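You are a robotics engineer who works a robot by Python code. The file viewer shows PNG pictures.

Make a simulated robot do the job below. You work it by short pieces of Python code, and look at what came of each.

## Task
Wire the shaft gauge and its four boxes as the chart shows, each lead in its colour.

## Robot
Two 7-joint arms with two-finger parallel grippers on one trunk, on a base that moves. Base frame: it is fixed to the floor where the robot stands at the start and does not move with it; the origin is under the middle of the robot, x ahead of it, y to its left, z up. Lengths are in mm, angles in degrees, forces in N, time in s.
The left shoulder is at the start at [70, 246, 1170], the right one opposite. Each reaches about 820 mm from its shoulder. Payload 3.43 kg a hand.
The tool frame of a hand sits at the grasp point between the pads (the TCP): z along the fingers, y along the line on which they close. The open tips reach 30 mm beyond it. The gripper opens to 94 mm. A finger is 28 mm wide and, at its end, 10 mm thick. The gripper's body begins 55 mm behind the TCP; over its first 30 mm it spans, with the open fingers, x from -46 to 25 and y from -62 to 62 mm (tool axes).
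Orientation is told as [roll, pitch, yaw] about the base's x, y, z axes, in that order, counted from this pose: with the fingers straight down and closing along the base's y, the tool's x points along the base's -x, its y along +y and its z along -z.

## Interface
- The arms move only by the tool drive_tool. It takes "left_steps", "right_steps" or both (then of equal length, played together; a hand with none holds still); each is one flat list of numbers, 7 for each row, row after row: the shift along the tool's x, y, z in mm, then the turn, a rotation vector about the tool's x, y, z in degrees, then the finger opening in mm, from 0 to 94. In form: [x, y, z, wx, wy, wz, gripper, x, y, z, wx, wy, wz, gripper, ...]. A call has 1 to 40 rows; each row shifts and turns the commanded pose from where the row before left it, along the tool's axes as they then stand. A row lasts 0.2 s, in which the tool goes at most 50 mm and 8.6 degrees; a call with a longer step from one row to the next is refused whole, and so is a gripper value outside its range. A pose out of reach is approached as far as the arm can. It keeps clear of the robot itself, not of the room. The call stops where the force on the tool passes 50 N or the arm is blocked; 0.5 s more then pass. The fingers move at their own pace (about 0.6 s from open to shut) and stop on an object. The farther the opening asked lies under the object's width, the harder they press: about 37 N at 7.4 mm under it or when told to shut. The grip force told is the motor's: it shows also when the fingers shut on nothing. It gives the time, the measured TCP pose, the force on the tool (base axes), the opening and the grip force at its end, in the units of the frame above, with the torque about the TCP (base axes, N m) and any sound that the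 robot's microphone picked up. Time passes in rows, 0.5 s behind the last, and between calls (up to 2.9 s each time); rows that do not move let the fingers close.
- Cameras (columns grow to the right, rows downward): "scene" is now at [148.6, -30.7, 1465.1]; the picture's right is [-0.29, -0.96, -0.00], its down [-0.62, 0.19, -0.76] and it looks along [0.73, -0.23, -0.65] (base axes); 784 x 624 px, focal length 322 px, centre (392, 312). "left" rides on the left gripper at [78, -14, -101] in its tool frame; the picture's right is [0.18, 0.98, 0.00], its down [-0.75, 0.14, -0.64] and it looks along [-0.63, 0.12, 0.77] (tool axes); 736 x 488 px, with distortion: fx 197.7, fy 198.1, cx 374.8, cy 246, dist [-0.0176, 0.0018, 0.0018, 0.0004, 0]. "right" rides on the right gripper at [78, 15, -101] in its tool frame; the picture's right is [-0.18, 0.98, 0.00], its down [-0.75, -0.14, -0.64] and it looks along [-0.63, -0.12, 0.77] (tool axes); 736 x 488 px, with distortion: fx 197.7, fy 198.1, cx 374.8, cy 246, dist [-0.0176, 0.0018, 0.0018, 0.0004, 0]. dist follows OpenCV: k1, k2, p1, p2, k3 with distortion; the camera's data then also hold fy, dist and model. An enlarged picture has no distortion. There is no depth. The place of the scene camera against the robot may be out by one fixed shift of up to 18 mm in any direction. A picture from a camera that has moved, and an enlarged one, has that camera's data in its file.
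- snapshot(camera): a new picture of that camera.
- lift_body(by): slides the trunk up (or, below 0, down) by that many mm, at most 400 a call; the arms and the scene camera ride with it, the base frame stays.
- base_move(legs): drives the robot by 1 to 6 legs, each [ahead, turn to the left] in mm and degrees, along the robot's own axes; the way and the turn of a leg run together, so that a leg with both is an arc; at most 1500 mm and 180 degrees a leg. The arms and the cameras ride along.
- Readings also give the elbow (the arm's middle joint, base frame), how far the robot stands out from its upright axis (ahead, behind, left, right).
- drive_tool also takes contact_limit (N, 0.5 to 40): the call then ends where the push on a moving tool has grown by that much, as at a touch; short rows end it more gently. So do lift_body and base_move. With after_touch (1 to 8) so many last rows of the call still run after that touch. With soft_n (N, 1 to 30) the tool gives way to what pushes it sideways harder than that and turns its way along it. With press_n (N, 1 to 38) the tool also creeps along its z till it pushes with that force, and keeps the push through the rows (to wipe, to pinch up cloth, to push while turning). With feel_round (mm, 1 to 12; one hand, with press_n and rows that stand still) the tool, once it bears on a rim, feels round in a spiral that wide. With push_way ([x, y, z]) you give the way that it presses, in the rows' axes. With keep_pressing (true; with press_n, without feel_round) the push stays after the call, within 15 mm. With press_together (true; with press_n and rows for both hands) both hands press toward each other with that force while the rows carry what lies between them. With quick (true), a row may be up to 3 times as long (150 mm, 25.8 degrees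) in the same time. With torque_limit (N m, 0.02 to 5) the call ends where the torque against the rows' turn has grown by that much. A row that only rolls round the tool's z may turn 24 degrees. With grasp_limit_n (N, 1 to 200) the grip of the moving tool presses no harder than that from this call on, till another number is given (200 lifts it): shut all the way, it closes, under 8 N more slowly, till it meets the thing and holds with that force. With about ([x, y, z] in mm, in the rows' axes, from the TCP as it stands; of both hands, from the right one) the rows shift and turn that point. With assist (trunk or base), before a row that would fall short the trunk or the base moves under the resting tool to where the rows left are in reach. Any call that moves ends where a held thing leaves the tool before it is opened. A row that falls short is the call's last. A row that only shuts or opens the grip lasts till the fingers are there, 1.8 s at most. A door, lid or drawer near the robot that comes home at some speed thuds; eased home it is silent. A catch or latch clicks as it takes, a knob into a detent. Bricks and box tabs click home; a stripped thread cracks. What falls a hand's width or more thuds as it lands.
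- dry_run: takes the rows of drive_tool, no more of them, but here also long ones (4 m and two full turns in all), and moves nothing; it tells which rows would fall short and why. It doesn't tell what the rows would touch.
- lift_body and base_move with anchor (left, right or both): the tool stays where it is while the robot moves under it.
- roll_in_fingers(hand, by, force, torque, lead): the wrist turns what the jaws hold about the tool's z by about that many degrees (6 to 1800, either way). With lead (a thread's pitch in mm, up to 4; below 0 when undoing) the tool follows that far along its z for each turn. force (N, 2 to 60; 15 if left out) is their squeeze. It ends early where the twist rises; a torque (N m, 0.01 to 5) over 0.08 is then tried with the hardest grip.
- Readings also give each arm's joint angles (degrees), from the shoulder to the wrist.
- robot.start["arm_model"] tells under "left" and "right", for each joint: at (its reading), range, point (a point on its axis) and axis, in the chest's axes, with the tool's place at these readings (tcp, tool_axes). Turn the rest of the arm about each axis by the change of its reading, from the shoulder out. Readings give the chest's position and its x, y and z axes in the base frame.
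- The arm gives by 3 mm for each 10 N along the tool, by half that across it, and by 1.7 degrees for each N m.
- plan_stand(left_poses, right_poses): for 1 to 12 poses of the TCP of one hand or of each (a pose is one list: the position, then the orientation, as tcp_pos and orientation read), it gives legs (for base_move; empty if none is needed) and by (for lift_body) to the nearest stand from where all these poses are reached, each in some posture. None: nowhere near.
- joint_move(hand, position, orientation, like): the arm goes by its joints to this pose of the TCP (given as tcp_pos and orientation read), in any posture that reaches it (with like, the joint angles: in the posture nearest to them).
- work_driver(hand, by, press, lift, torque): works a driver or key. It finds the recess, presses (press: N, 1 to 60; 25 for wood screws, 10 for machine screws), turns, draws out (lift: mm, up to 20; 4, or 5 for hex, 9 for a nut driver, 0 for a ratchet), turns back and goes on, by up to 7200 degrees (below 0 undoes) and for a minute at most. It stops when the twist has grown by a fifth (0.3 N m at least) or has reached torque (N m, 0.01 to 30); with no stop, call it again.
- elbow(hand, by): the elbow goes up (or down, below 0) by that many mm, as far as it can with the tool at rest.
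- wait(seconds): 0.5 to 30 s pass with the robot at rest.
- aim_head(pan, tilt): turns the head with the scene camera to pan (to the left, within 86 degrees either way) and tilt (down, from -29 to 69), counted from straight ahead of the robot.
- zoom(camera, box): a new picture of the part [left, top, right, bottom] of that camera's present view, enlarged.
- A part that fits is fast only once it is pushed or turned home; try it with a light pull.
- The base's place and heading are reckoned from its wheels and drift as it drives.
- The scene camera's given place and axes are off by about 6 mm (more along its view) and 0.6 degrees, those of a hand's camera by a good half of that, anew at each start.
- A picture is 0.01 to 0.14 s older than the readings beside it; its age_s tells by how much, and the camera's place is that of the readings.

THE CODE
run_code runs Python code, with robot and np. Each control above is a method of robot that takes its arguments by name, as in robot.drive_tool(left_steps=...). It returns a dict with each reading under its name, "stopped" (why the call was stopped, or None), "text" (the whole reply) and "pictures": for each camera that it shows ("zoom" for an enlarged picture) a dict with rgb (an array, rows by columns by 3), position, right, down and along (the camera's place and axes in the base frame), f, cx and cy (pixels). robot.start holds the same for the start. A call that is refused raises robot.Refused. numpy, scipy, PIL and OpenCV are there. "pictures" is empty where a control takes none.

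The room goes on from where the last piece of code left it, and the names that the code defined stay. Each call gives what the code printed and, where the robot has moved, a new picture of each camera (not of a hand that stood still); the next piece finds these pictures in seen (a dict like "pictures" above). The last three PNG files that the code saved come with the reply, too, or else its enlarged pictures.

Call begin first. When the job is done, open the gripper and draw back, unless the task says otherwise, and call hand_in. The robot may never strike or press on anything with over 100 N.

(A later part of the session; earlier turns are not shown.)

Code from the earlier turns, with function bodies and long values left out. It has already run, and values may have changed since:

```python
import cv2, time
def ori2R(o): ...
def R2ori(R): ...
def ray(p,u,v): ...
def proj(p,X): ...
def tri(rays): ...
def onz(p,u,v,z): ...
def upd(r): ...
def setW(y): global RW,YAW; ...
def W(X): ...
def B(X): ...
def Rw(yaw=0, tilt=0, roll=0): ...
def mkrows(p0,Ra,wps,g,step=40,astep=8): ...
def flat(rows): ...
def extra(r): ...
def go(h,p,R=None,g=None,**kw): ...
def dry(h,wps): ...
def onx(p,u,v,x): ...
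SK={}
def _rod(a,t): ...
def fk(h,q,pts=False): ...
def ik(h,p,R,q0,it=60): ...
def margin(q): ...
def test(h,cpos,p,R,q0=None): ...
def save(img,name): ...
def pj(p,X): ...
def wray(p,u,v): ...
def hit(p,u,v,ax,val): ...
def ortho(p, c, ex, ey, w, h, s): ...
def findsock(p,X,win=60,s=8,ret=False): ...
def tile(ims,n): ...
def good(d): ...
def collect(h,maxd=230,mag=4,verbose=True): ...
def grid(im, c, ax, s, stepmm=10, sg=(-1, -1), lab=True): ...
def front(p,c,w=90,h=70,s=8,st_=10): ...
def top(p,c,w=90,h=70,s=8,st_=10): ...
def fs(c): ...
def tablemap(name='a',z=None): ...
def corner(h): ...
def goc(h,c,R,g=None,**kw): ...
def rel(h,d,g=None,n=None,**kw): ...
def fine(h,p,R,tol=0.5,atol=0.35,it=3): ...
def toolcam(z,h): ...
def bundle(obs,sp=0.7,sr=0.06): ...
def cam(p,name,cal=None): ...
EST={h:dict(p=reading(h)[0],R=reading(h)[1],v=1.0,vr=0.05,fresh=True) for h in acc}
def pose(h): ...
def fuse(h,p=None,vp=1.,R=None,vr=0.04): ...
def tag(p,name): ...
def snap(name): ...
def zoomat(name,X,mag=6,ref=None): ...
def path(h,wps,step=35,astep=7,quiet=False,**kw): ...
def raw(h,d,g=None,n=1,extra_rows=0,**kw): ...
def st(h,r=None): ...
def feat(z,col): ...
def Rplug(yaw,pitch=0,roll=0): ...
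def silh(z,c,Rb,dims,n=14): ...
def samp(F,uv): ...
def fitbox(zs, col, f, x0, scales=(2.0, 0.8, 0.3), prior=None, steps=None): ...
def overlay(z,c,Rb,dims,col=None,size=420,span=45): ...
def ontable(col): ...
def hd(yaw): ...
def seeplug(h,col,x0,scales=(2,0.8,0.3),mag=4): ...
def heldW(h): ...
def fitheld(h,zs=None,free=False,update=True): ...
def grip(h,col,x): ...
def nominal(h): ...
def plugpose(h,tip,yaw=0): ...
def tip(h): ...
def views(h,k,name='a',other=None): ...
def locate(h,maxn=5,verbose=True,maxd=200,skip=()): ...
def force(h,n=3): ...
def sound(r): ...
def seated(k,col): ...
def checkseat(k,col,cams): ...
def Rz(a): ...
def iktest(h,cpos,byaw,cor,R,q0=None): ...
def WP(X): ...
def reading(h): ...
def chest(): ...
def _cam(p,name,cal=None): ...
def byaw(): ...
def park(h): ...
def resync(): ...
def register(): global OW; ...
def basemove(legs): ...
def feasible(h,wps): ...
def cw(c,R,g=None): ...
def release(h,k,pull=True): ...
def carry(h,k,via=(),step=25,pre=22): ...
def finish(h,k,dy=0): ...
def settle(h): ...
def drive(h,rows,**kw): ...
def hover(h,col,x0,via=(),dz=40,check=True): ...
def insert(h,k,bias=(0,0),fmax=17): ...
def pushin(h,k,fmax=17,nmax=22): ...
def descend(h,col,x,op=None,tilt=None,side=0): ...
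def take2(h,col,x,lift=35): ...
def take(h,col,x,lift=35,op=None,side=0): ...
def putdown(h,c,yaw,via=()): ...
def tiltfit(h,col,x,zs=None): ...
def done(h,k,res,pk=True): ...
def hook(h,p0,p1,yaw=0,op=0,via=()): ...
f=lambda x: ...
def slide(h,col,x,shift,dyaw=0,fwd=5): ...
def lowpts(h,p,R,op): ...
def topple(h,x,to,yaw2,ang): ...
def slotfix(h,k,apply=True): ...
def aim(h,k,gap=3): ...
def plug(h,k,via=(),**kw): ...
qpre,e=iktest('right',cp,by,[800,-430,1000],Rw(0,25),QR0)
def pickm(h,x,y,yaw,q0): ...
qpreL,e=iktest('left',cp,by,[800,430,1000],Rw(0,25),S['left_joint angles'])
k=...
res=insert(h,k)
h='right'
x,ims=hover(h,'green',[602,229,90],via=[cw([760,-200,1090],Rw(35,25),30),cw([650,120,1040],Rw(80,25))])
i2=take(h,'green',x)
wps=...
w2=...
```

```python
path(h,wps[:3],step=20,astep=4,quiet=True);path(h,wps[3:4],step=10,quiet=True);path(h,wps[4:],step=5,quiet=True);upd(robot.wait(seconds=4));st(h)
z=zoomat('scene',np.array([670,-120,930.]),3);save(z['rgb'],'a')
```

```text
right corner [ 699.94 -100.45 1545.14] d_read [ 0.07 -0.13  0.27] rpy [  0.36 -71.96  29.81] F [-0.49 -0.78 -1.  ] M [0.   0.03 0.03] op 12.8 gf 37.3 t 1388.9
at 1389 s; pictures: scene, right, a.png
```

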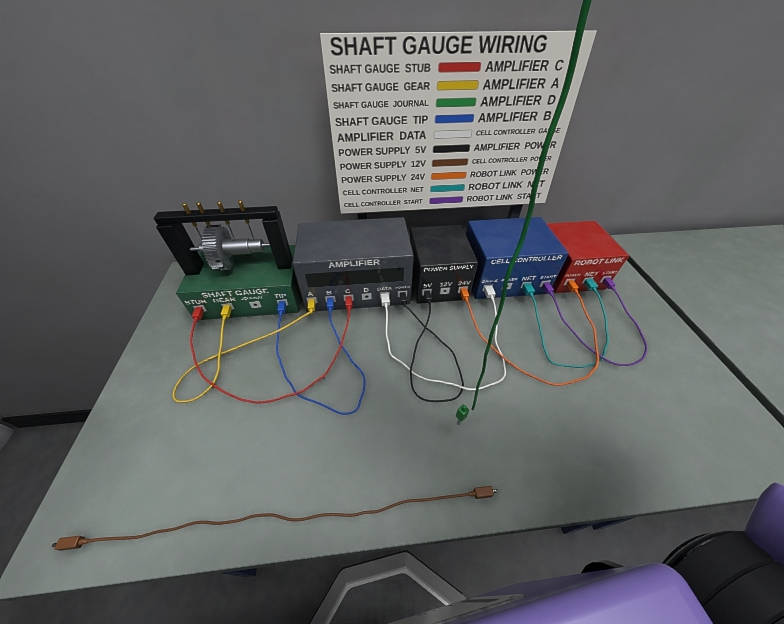

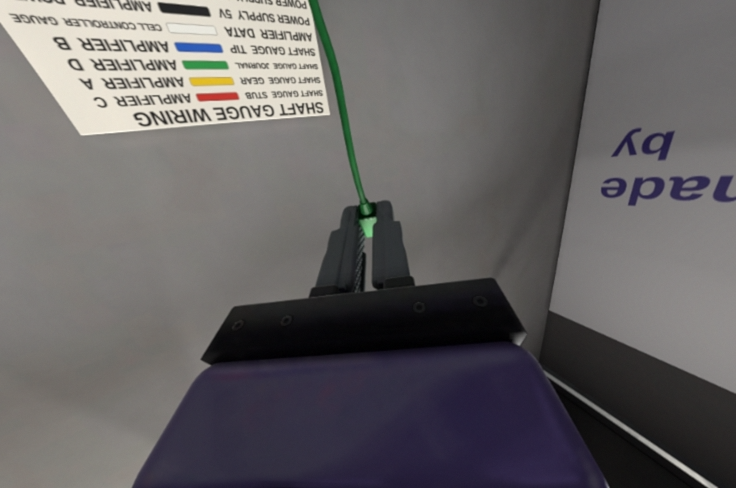

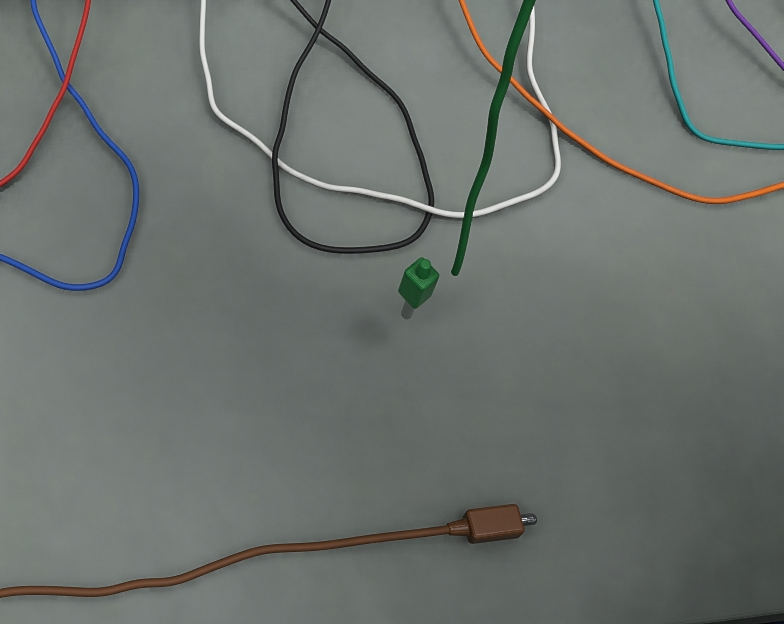

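```python
ims=[]
upd(robot.wait(seconds=8))
for i in range(4):
    upd(robot.wait(seconds=0.5));z=zoomat('scene',np.array([670,-120,950.]),6);ims.append(cv2.resize(z['rgb'],(392,312)))
save(np.hstack(ims),'a')
```

```text
at 1402 s; pictures: scene, a.png
```

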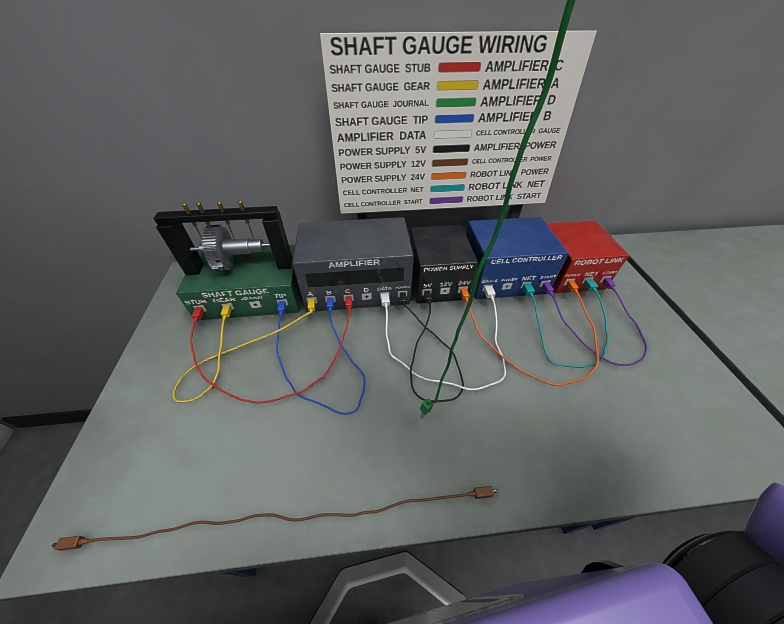

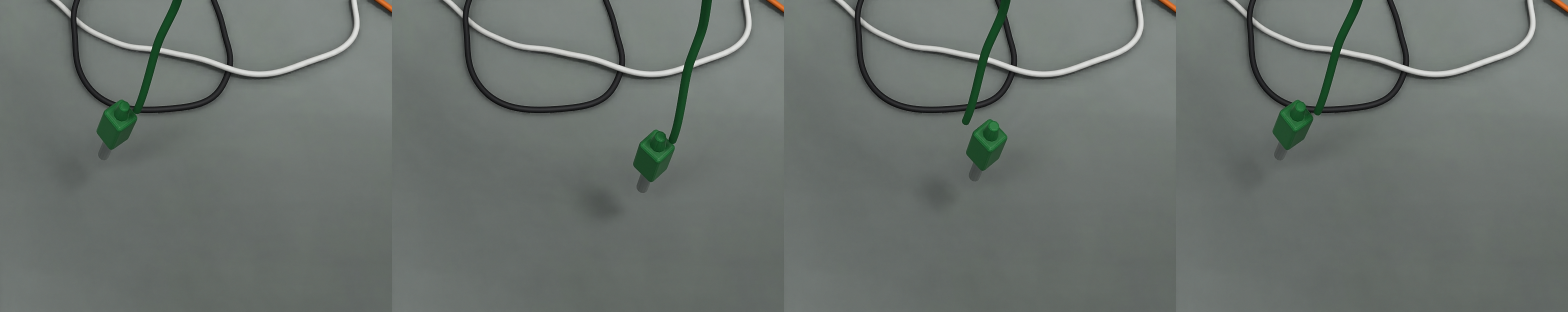

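```python
path(h,[cw([700,-100,1506],Rw(30,72))],step=4,quiet=True);upd(robot.wait(seconds=2))
z0=zoomat('scene',np.array([670,-120,920.]),6)
path(h,w2[1:3],step=6,astep=3,quiet=True);r=path(h,w2[3:],step=14,astep=3)
z=zoomat('scene',np.array([670,-30,900.]),3);save(np.hstack([z0['rgb'],z['rgb']]),'a')
```

```text
right corner [ 810.53   71.45 1128.78] d_read [ 0.06  0.2  -0.17] rpy [  0.07 -32.14  12.05] F [-0.5   0.26  0.1 ] M [-0.02  0.02  0.  ] op 12.8 gf 37.2 t 1421.0
at 1421 s; pictures: scene, right, a.png
```

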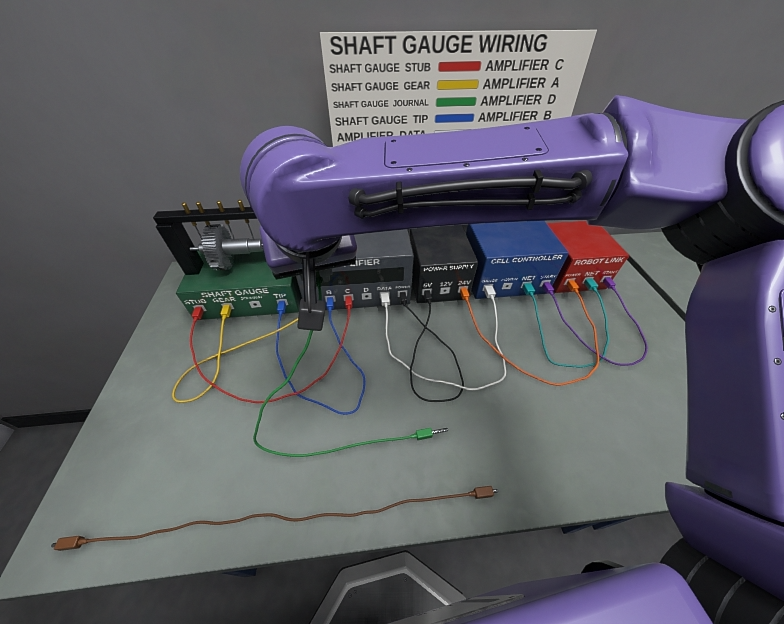

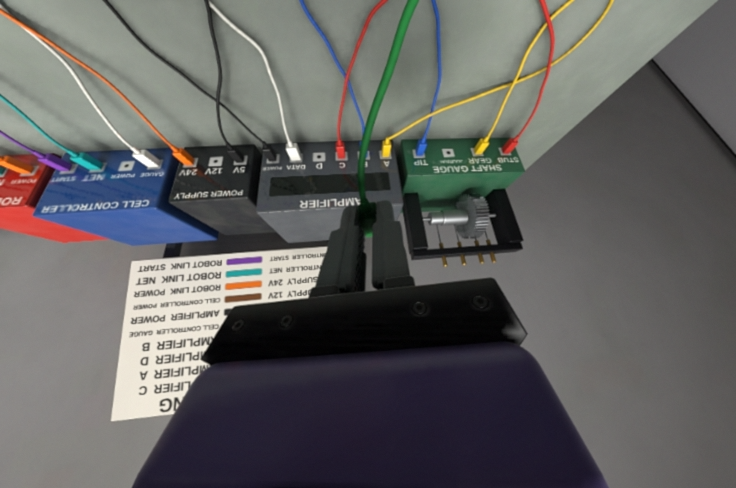

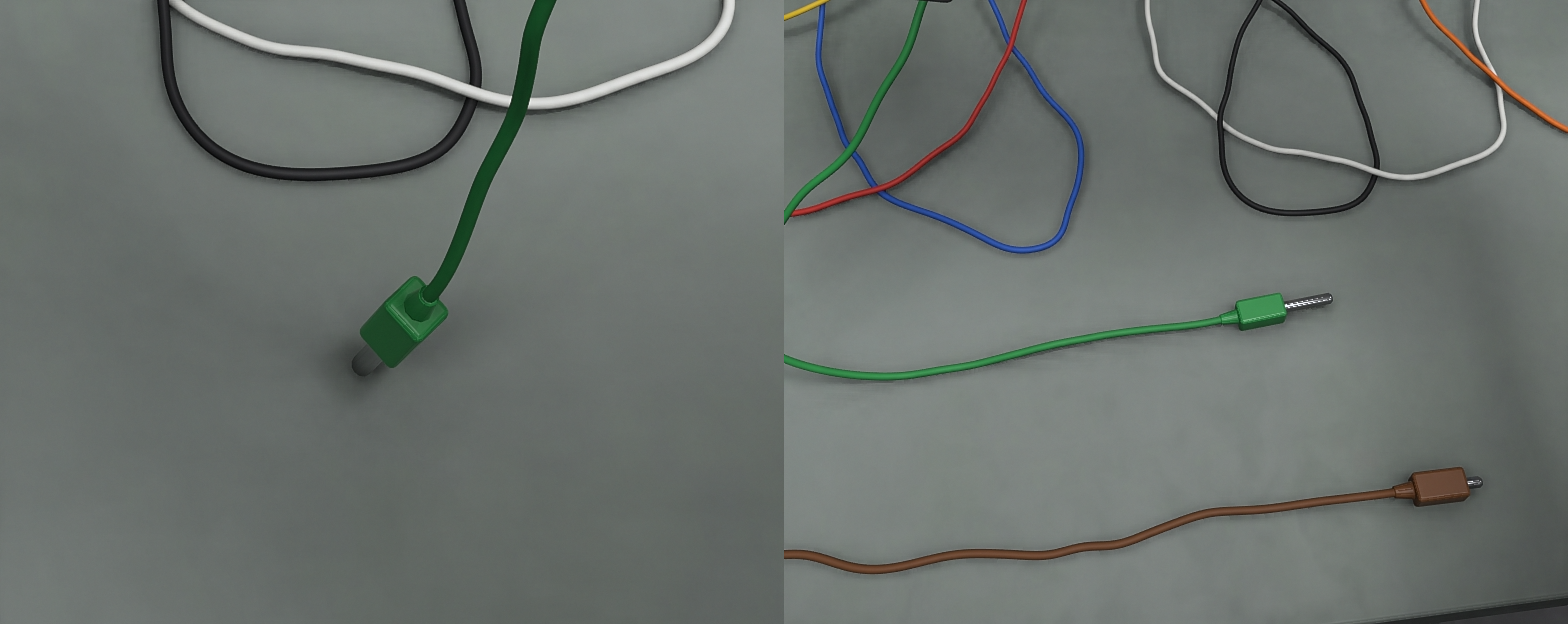

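```python
k='D'
if carry(h,k,[cw([870,3,1000],Rw(0,25))]):
    im=aim(h,k);ims=[im]+fitheld(h,update=False)+[front(zoomat(h,SK[n],5),SK[n],36,36,12,4) for n in('C','APOW')];print(SK['D'],SK['C'],SK['APOW'],tip(h)-SK[k]);save(tile(ims,4),'c')
```

```text
right corner [907.72   0.72 920.86] d_read [-0.7  -0.92  0.77] rpy [  0. -25.  -0.] F [-0.45 -0.25  0.  ] M [ 0.03  0.01 -0.01] op 12.8 gf 37.4 t 1424.8
no sockets
slot [ 0.    0.47 -2.37] 15.3 0.2
tip-sock [-10.24  -0.53   0.68]
slot [0.   0.35 1.02] 15.8 7.5
tip-sock [-5.26 -0.36 -1.01]
slot [ 0.   -0.69  0.31] 16.2 14.7
tip-sock [-3.17  0.81 -0.17]
slot [0.   0.06 0.54] 14.2 11.9
tip-sock [-3.   -0.06 -0.54]
slot [0.   0.1  0.48] 14.2 11.3
tip-sock [-3.   -0.1  -0.48]
held fit [ 0.53  0.11 -0.02  0.46  0.19 -0.16] score 0.16 centre in tool [-2.2   0.11 27.82]
[984.79   1.59 922.02] [984.8   43.19 922.04] [984.91 -81.6  922.03] [-3.   -0.1  -0.48]
at 1429 s; pictures: scene, right, c.png
```

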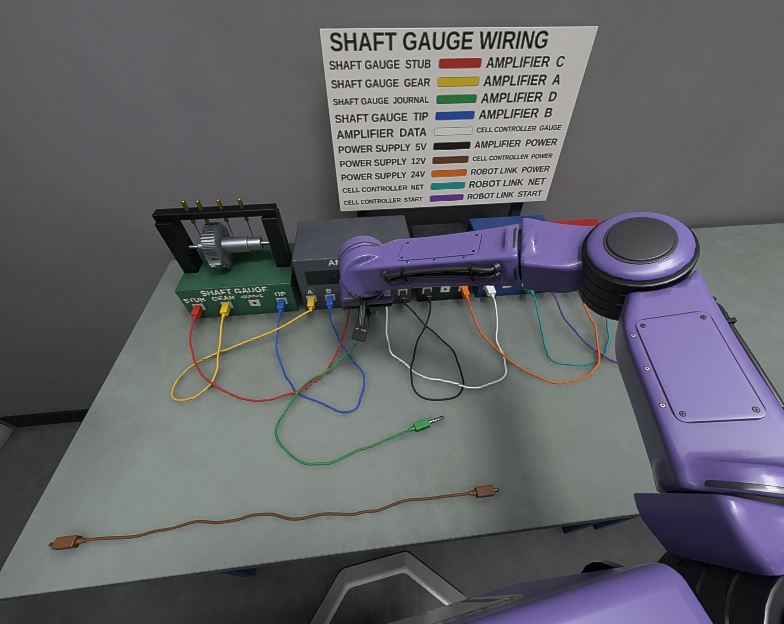

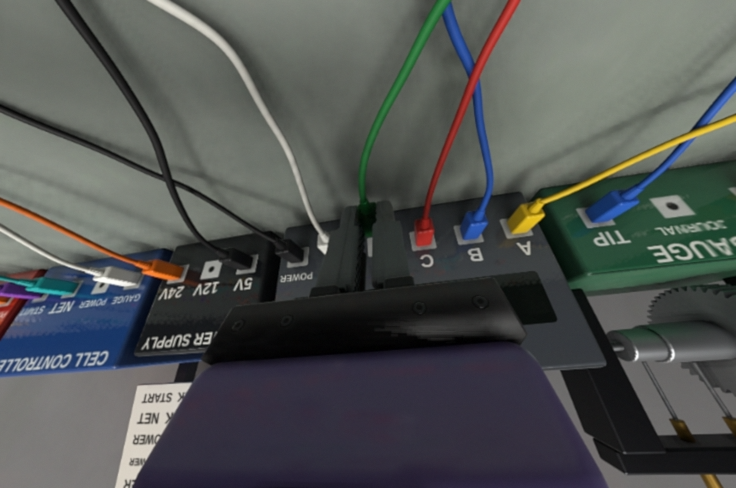

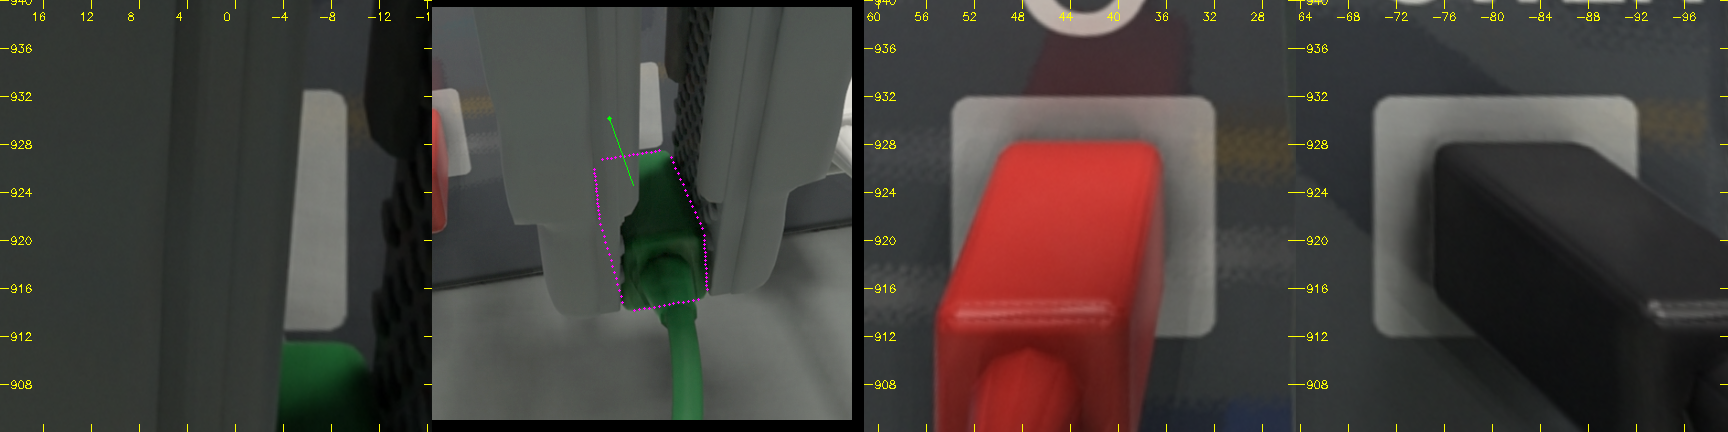

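```python
res=insert(h,k);print(res);done(h,k,res)
if res=='home': tablemap()
```

```text
[ 0.3 -0.1  0. ] [-1.6  0.9 -1. ] [0.02 0.06 0.02]
   [ 1.8 -0.1  0. ] [-3.6  0.4 -1.7] [0.01 0.12 0.06]
   [ 3.3 -0.1 -0.4] [-1.7  2.8 -2.3] [0.08 0.16 0.13]
   [ 4.8  0.6 -1. ] [-0.6 -0.4 -2.3] [-0.03  0.09 -0.01]
   [ 9.3  0.6 -1.6] [-1.2 -2.1 -1. ] [-0.06  0.09 -0.12]
   [13.8  0.1 -1.6] [-2.4 -0.1 -2.2] [-0.01  0.16 -0.05]
   [18.3  0.1 -2.1] [-5.5 -0.6 -0.4] [-0.01  0.19 -0.05]
   [22.8  0.1 -2.1] [-9.2 -0.  -0.9] [0.01 0.32 0.02]
   [24.3  0.1 -2.1] [-8.6  1.  -1.2] [0.02 0.31 0.03]
   [25.8  0.1 -2.4] [-7.7  0.2 -1.1] [0.04 0.3  0.03]
   [27.3  0.1 -2.4] [-8.1  0.5 -2.8] [-0.01  0.32  0.04]
   [28.8  0.1 -3.1] [-7.8  0.3 -1.2] [0.03 0.26 0.02]
   >> ['heard: snap']
   [30.3  0.1 -3.4] [-7.6 -0.9  0.6] [-0.03  0.18 -0.06]
   [31.8  0.1 -3.4] [-8.1 -1.  -0.7] [ 0.    0.26 -0.02]
   [33.3  0.1 -3.4] [-10.4  -1.5   0.9] [-0.03  0.22 -0.02]
   [34.8 -0.3 -3.4] [-13.5  -2.5   0.7] [-0.09  0.21 -0.04]
   [36.3 -0.9 -3.4] [-15.5  -0.8   0.2] [-0.06  0.3  -0.03]
   [37.8 -0.9 -3.4] [-19.3  -0.8  -0.1] [-0.01  0.34  0.04]
snap True unloaded depth 30.4 of 28.5
home
pull [2.11 2.54 0.49] 26.906227685435283
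right corner [914.9    0.06 956.34] d_read [ 0.57 -1.8  -0.01] rpy [  0. -25.  -0.] F [0.33 0.94 0.3 ] M [-0.02  0.02  0.01] op 19.7 gf 0.1 t 1459.5
no sockets
seat D green [ 0.71  0.63 -0.15 -2.6 ] score 0.25
seat D green [ 0.51 -0.08  0.01  3.27] score 0.36
at 1464 s; pictures: scene, right, b.png, a.png
```

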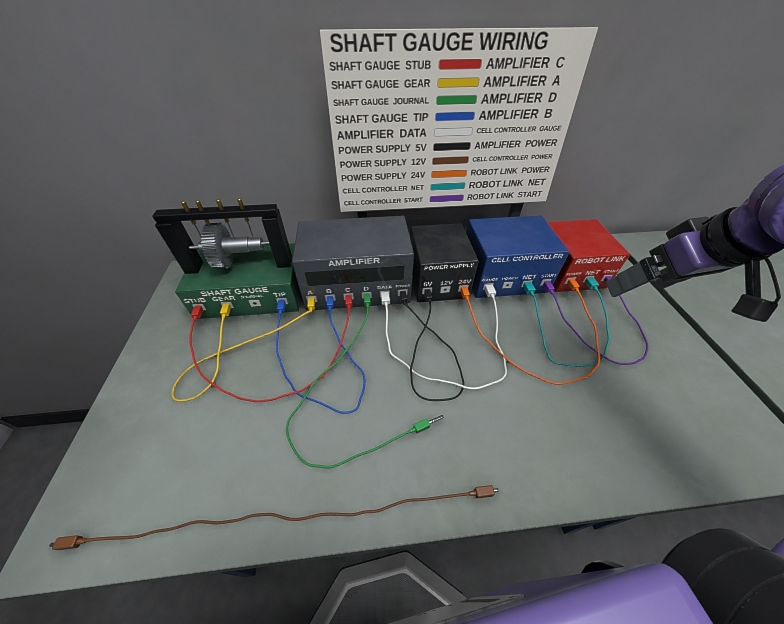

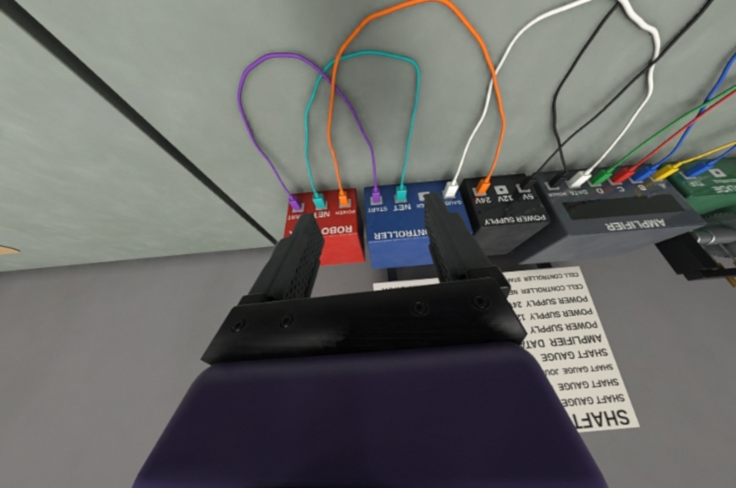

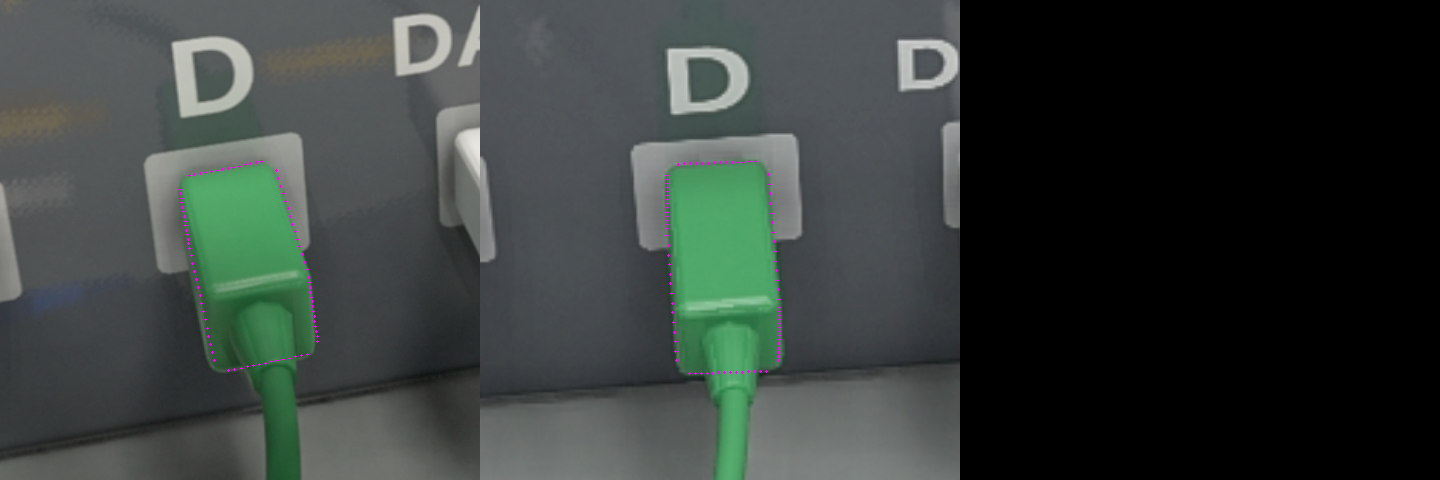

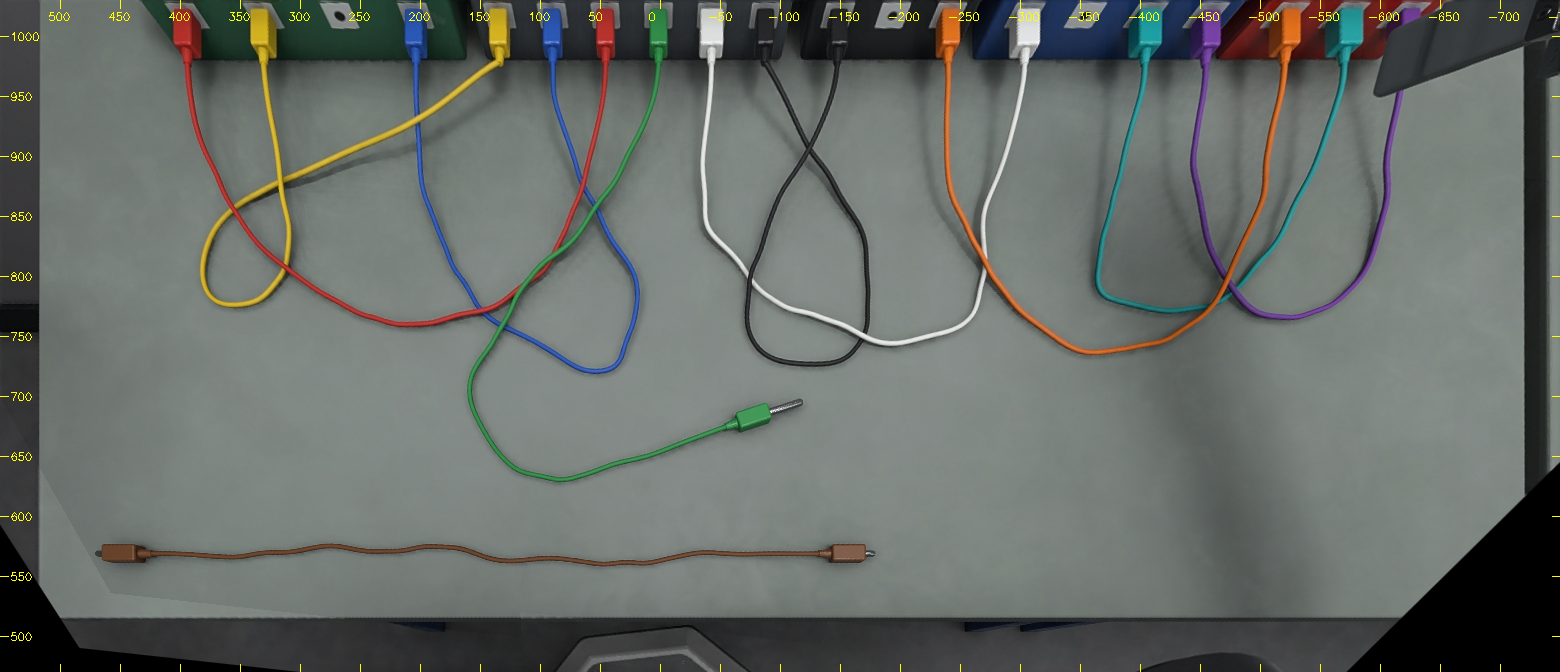

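```python
h='left'
x,ims=hover(h,'green',[683,-77,-73],via=[cw([740,330,1100],Rw(-30,25),30),cw([700,60,1050],Rw(-70,25))])
if x is not None: save(tile(ims,3),'b')
```

```text
plug scene green [682.36 -77.51 -71.59] score 0.35
left corner [675.05 -57.11 923.02] d_read [-1.25 -0.52  0.32] rpy [  0.   -25.   -71.59] F [ 0.55  0.59 -0.4 ] M [ 0.04  0.   -0.04] op 25.6 gf 0.2 t 1470.3
q [120.7, 6.6, 59.9, 115.4, -71.9, -37.9, 35.0]
no sockets
plug left green [682.22 -77.93 -71.39] score 0.27
at 1471 s; pictures: scene, left, b.png
```

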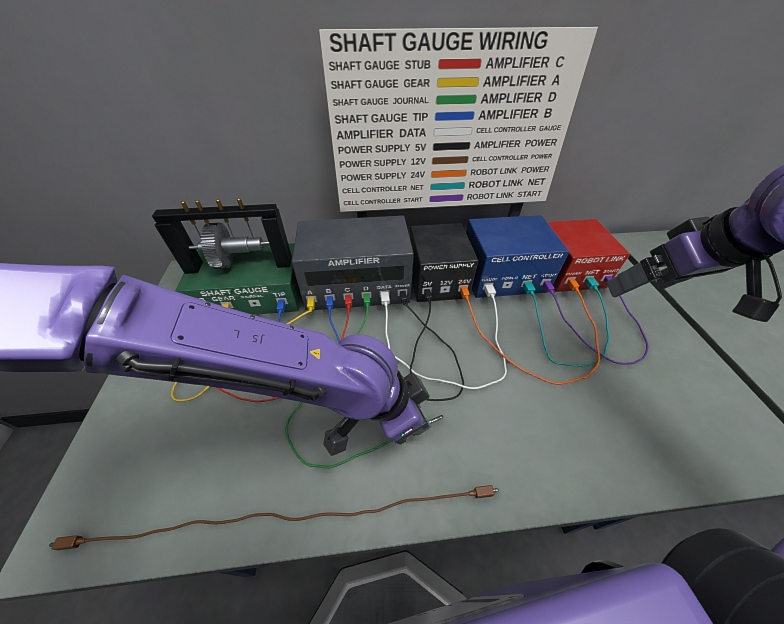

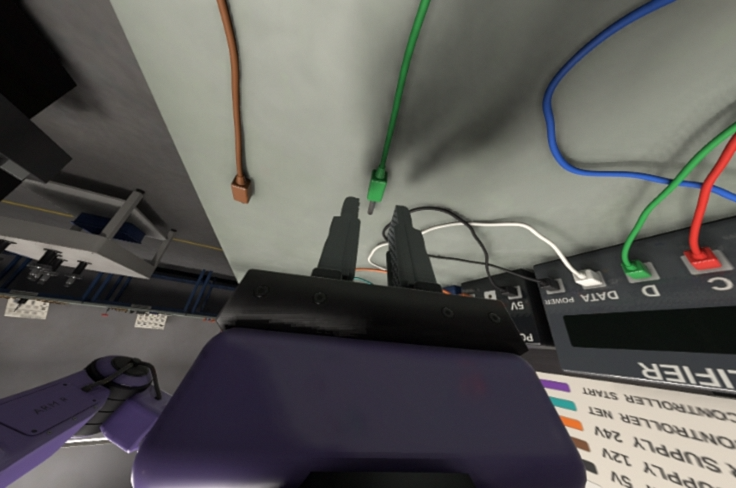

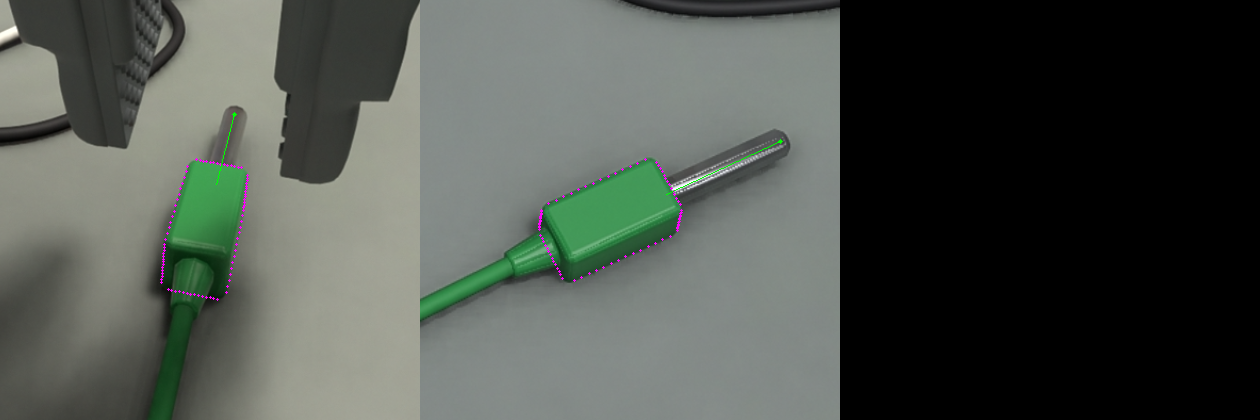

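```python
i2=take(h,'green',x)
if i2:
    save(tile(i2,3),'b');k='JOURNAL'
    if carry(h,k,[cw([685,-40,1020],Rw(-65,25)),cw([720,60,1220],Rw(-40,32)),cw([760,190,1230],Rw(-10,32)),cw([830,252,1140],Rw(0,28)),cw([880,252,1000],Rw(0,25))]):
        im=aim(h,k);ims=[im]+fitheld(h,update=False)+[front(zoomat(h,SK[n],5),SK[n],36,36,12,4) for n in('GEAR','TIP')];print(SK[k],SK['GEAR'],SK['TIP'],tip(h)-SK[k]);save(tile(ims,4),'c')
```

```text
no sockets
left corner [677.56 -64.61 882.74] d_read [-0.24  0.35 -0.21] rpy [ -0.09 -24.97 -71.37] F [ 1.6  -0.75  0.2 ] M [-0.04 -0.02  0.  ] op 23.4 gf 0.0 t 1476.0
plug left green [682.51 -78.78 -71.35] score 0.28
shift since hover [ 0.29 -0.85  0.03]
left corner [677.56 -64.61 882.74] d_read [-0.09  0.19 -0.41] rpy [ -0.09 -24.97 -71.37] F [ 0.69 -0.2  -0.6 ] M [-0.03  0.04  0.  ] op 12.8 gf 37.3 t 1477.0
left corner [677.38 -64.58 917.73] d_read [-1.21  0.27 -0.1 ] rpy [ -0.09 -24.97 -71.37] F [ 0.   0.  -0.9] M [-0.02  0.03  0.02] op 12.8 gf 36.6 t 1478.2
held fit [ 0.61 -0.32 -0.03 -0.01 -0.56 -0.31] score 0.17 centre in tool [-5.08 -0.12 29.33]
left corner [905.6  251.64 920.46] d_read [ 0.28 -0.08  0.17] rpy [ -0. -25.   0.] F [ 0.93  0.71 -0.8 ] M [0.04 0.02 0.02] op 12.8 gf 37.1 t 1487.1
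no sockets
slot [ 0.   -0.6  -0.57] 20.9 19.5
tip-sock [-8.94 -1.15  0.46]
slot [0.   0.65 0.69] 19.3 17.7
tip-sock [-4.91 -0.5  -0.89]
slot [0.   0.3  0.37] 17.8 18.0
tip-sock [-3.14  0.05 -0.38]
held fit [ 1.21 -0.02  0.01 -0.05  0.55  1.33] score 0.15 centre in tool [-5.38 -0.02 29.36]
[984.51 251.74 922.08] [984.51 311.51 922.05] [984.58 191.95 922.06] [-3.14  0.05 -0.38]
at 1490 s; pictures: scene, left, b.png, c.png
```

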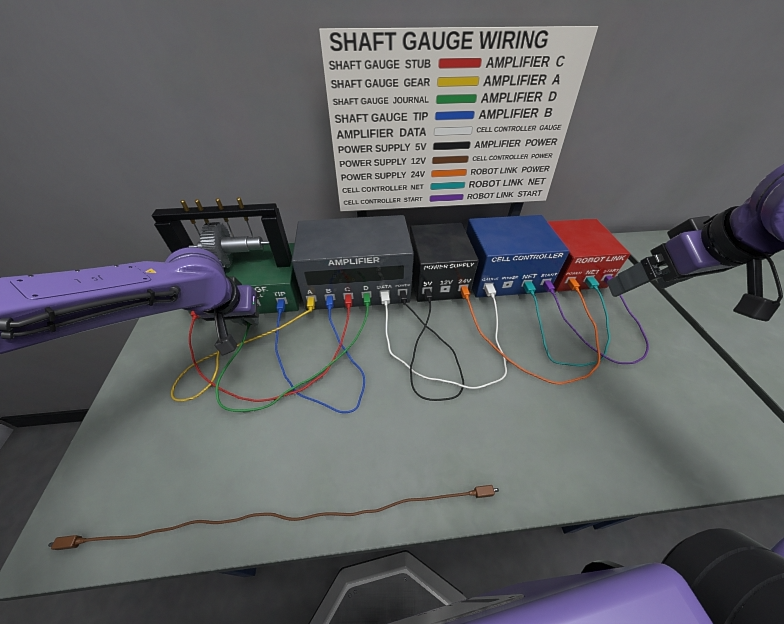

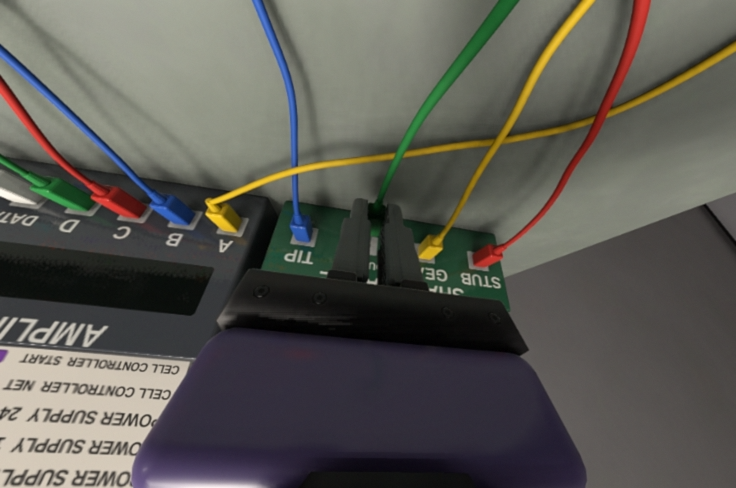

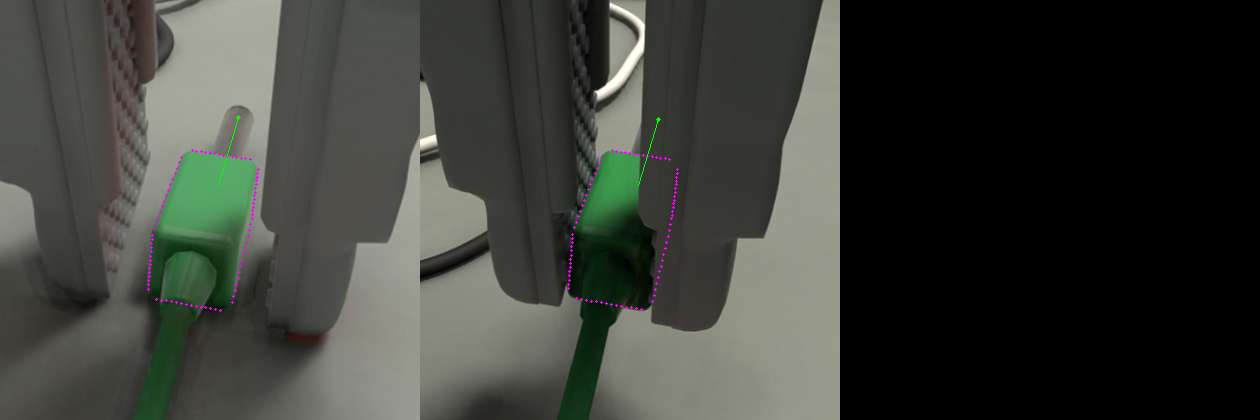

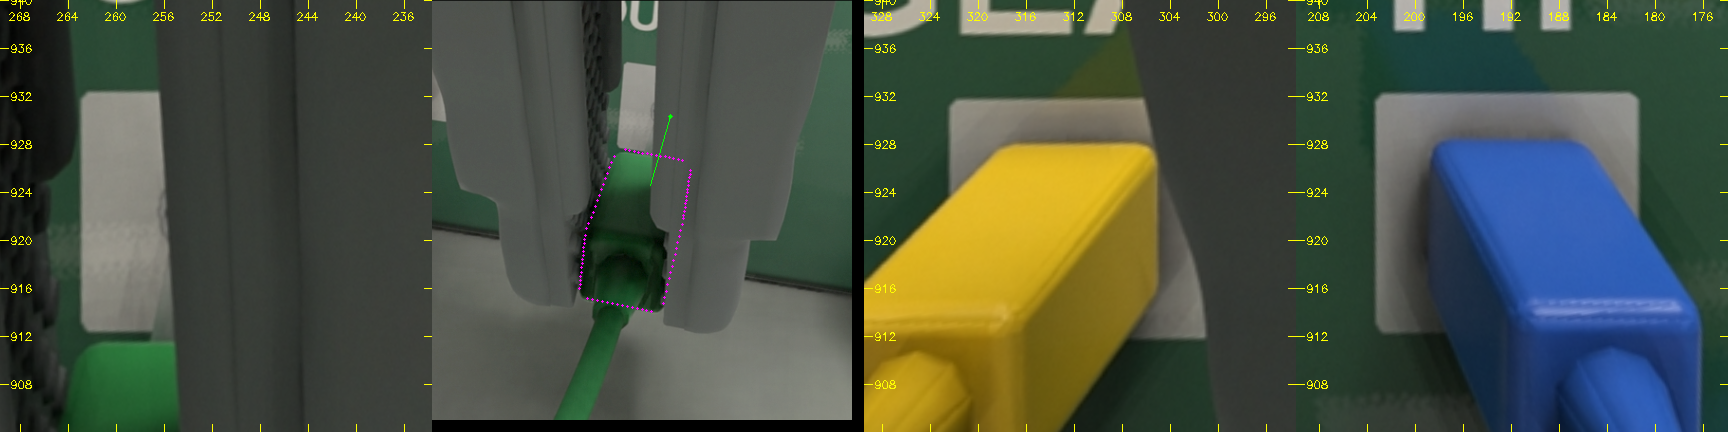

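```python
res=insert(h,k);print(res);done(h,k,res)
if res=='home': tablemap()
```

```text
[0.4 0.1 0. ] [-1.4  0.5 -0.6] [0.04 0.1  0.01]
   [1.9 0.1 0. ] [-1.4 -0.1 -1.4] [ 0.03  0.11 -0.02]
   [ 3.4  0.1 -0.3] [-0.3  0.3 -1.1] [0.   0.06 0.01]
   [ 4.9  0.1 -0.3] [-1.   0.  -1.7] [0.02 0.11 0.01]
   [ 9.4  0.1 -0.8] [-1.5  1.7 -1.7] [0.03 0.17 0.12]
   [13.9  0.5 -1.2] [-2.4  0.2 -1.1] [-0.03  0.1   0.04]
   [18.4  0.5 -1.5] [-4.6 -0.6 -0.6] [ 0.01  0.15 -0.01]
   [22.9  0.5 -1.5] [-11.2  -0.   -1.1] [0.01 0.3  0.01]
   [24.4  0.5 -1.5] [-8.1  0.5 -1.3] [0.03 0.26 0.02]
   [25.9  0.5 -1.8] [-7.7  1.4  0.2] [0.05 0.17 0.09]
   [27.4  0.9 -1.8] [-8.2  0.6  0.2] [0.01 0.2  0.03]
   [28.9  0.9 -1.8] [-8.2  1.1  0.7] [0.01 0.17 0.06]
   >> heard: snap
   [30.4  0.9 -1.8] [-8.2  1.1  0.3] [0.   0.19 0.07]
   [31.9  0.9 -1.8] [-8.2  0.5  0.8] [-0.    0.15  0.01]
   [33.4  0.9 -1.8] [-12.8   0.4  -0.9] [-0.02  0.26  0.03]
   [34.9  0.9 -1.8] [-15.3   0.2  -1.2] [-0.01  0.33  0.07]
   [36.4  0.9 -2.1] [-17.2   0.7  -1.4] [0.01 0.35 0.09]
snap True unloaded depth 29.8 of 28.5
home
pull [ 1.81 -2.33 -0.78] 26.218609645086076
left corner [909.68 252.54 957.5 ] d_read [0.31 0.95 0.23] rpy [ -0. -25.   0.] F [ 0.39  0.75 -0.9 ] M [ 0.03  0.03 -0.01] op 20.0 gf 0.0 t 1518.8
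no sockets
seat JOURNAL green [-0.07  0.06 -0.31  1.12] score 0.23
seat JOURNAL green [ 0.51  0.36  0.18 -4.65] score 0.23
at 1523 s; pictures: scene, left, b.png, a.png
```

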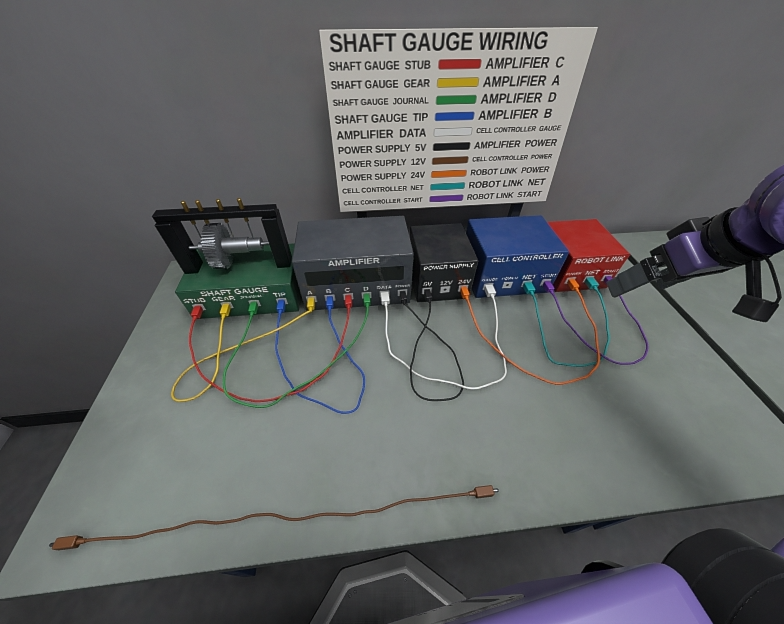

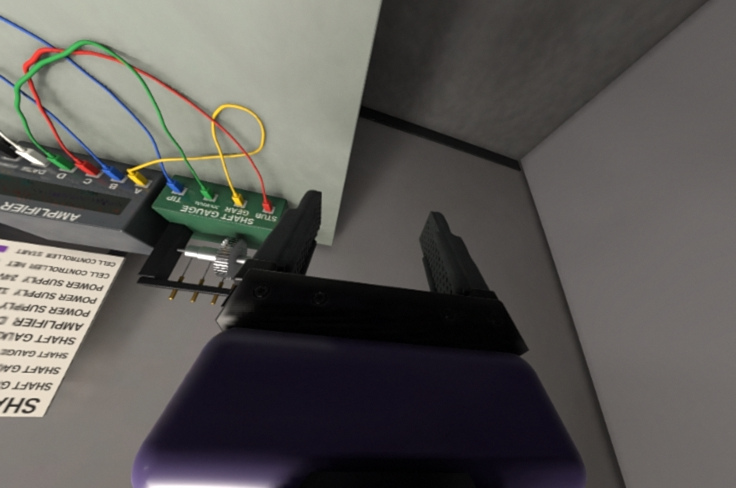

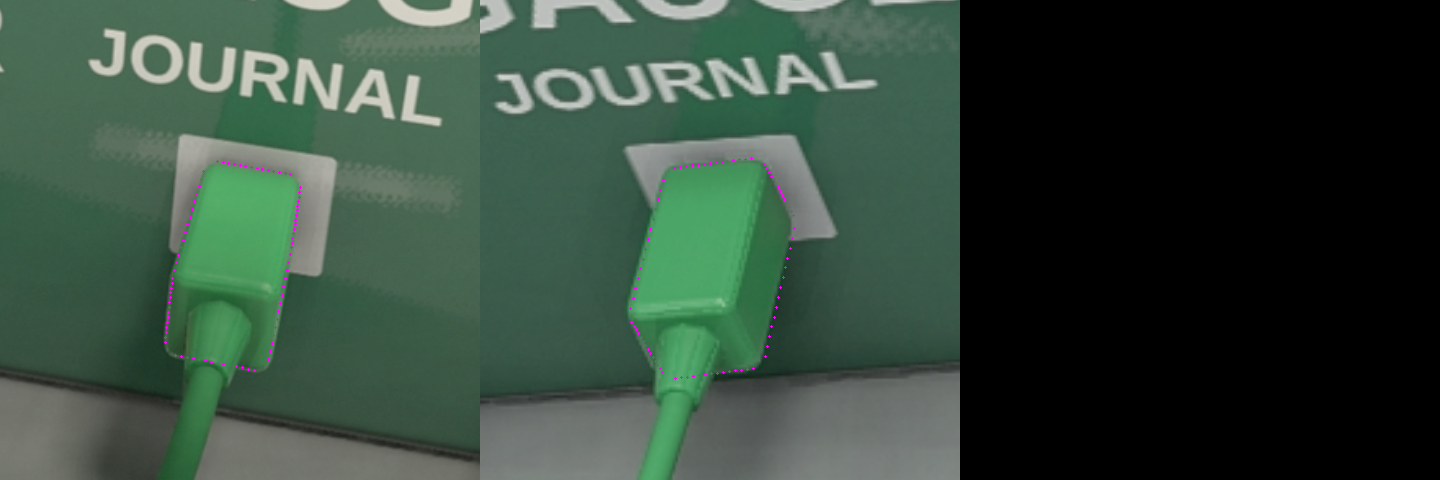

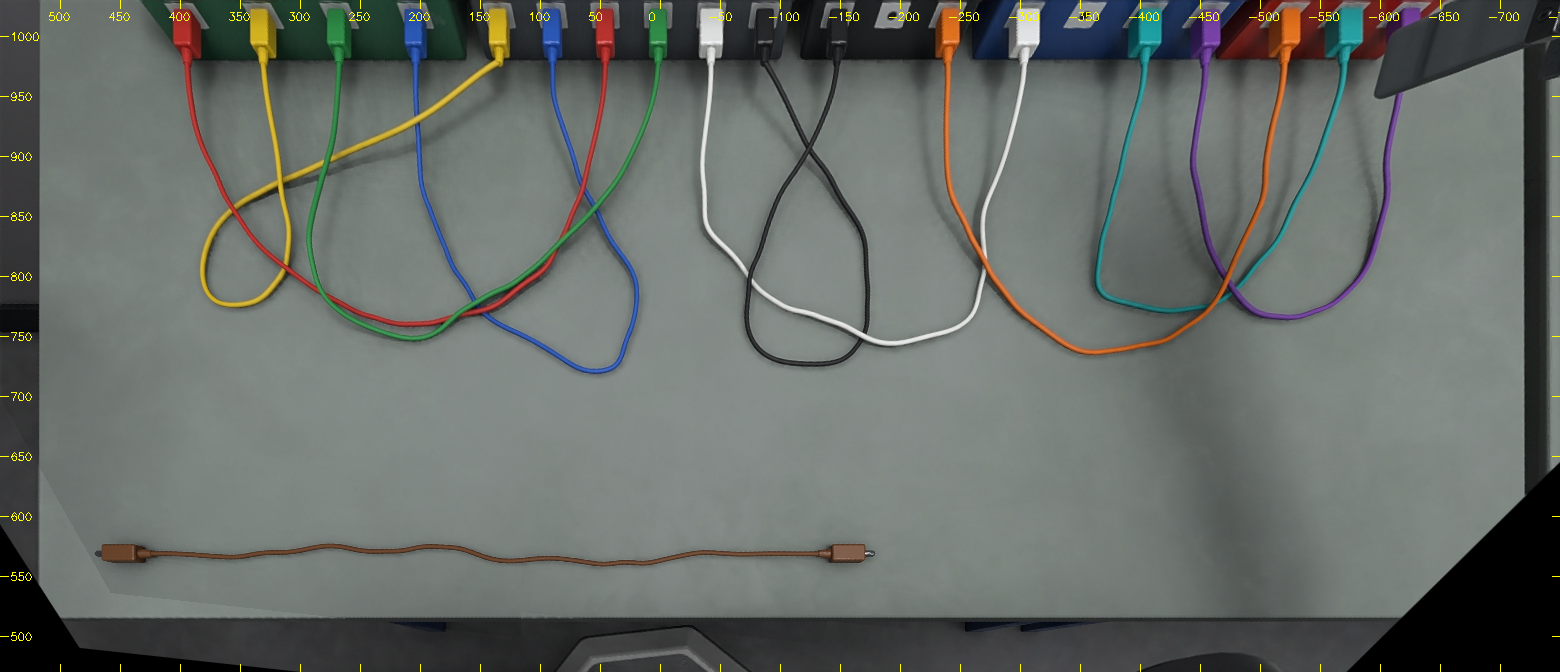

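```python
cp,by=chest()[0],byaw()
for yaw in(90,105):
    print('right yaw',yaw)
    for x_ in(660,620,590): print('  x',x_,[int(pickm('right',x_,y,yaw,qpre)) for y in(200,240,280,310,340)])
for yaw in(-90,-100,-75):
    print('left yaw',yaw)
    for x_ in(690,650,610): print('  x',x_,[int(pickm('left',x_,y,yaw,qpreL)) for y in(-160,-200,-240,-280)])
h='left'
x,ims=hover(h,'brown',[569,-156,-90],via=[cw([740,330,1100],Rw(-35,25),30),cw([630,0,1050],Rw(-85,25))])
if x is not None: save(tile(ims,3),'b')
```

```text
right yaw 90
  x 660 [32, 25, 18, 12, 6]
  x 620 [31, 24, 17, 12, 6]
  x 590 [28, 23, 16, 11, 5]
right yaw 105
  x 660 [32, 25, 18, 12, 5]
  x 620 [31, 25, 17, 12, 6]
  x 590 [30, 24, 17, 11, 5]
left yaw -90
  x 690 [21, 14, 6, -36]
  x 650 [22, 15, 7, -12]
  x 610 [22, 15, 7, -4]
left yaw -100
  x 690 [20, 13, 5, -55]
  x 650 [21, 14, 6, -24]
  x 610 [22, 14, 7, -10]
left yaw -75
  x 690 [21, 14, 6, -30]
  x 650 [21, 14, 6, -16]
  x 610 [20, 13, 6, -15]
plug scene brown [ 569.05 -156.09  -89.51] score 0.29
left corner [ 568.62 -134.07  922.25] d_read [-0.63  0.82 -1.62] rpy [ -0.   -25.   -89.51] F [0.07 0.13 0.2 ] M [-0.01 -0.03 -0.03] op 25.4 gf 0.1 t 1529.5
q [125.8, -9.5, 65.9, 115.7, -67.0, -31.2, 28.7]
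no sockets
plug left brown [ 568.94 -158.14  -89.63] score 0.31
at 1530 s; pictures: scene, left, b.png
```

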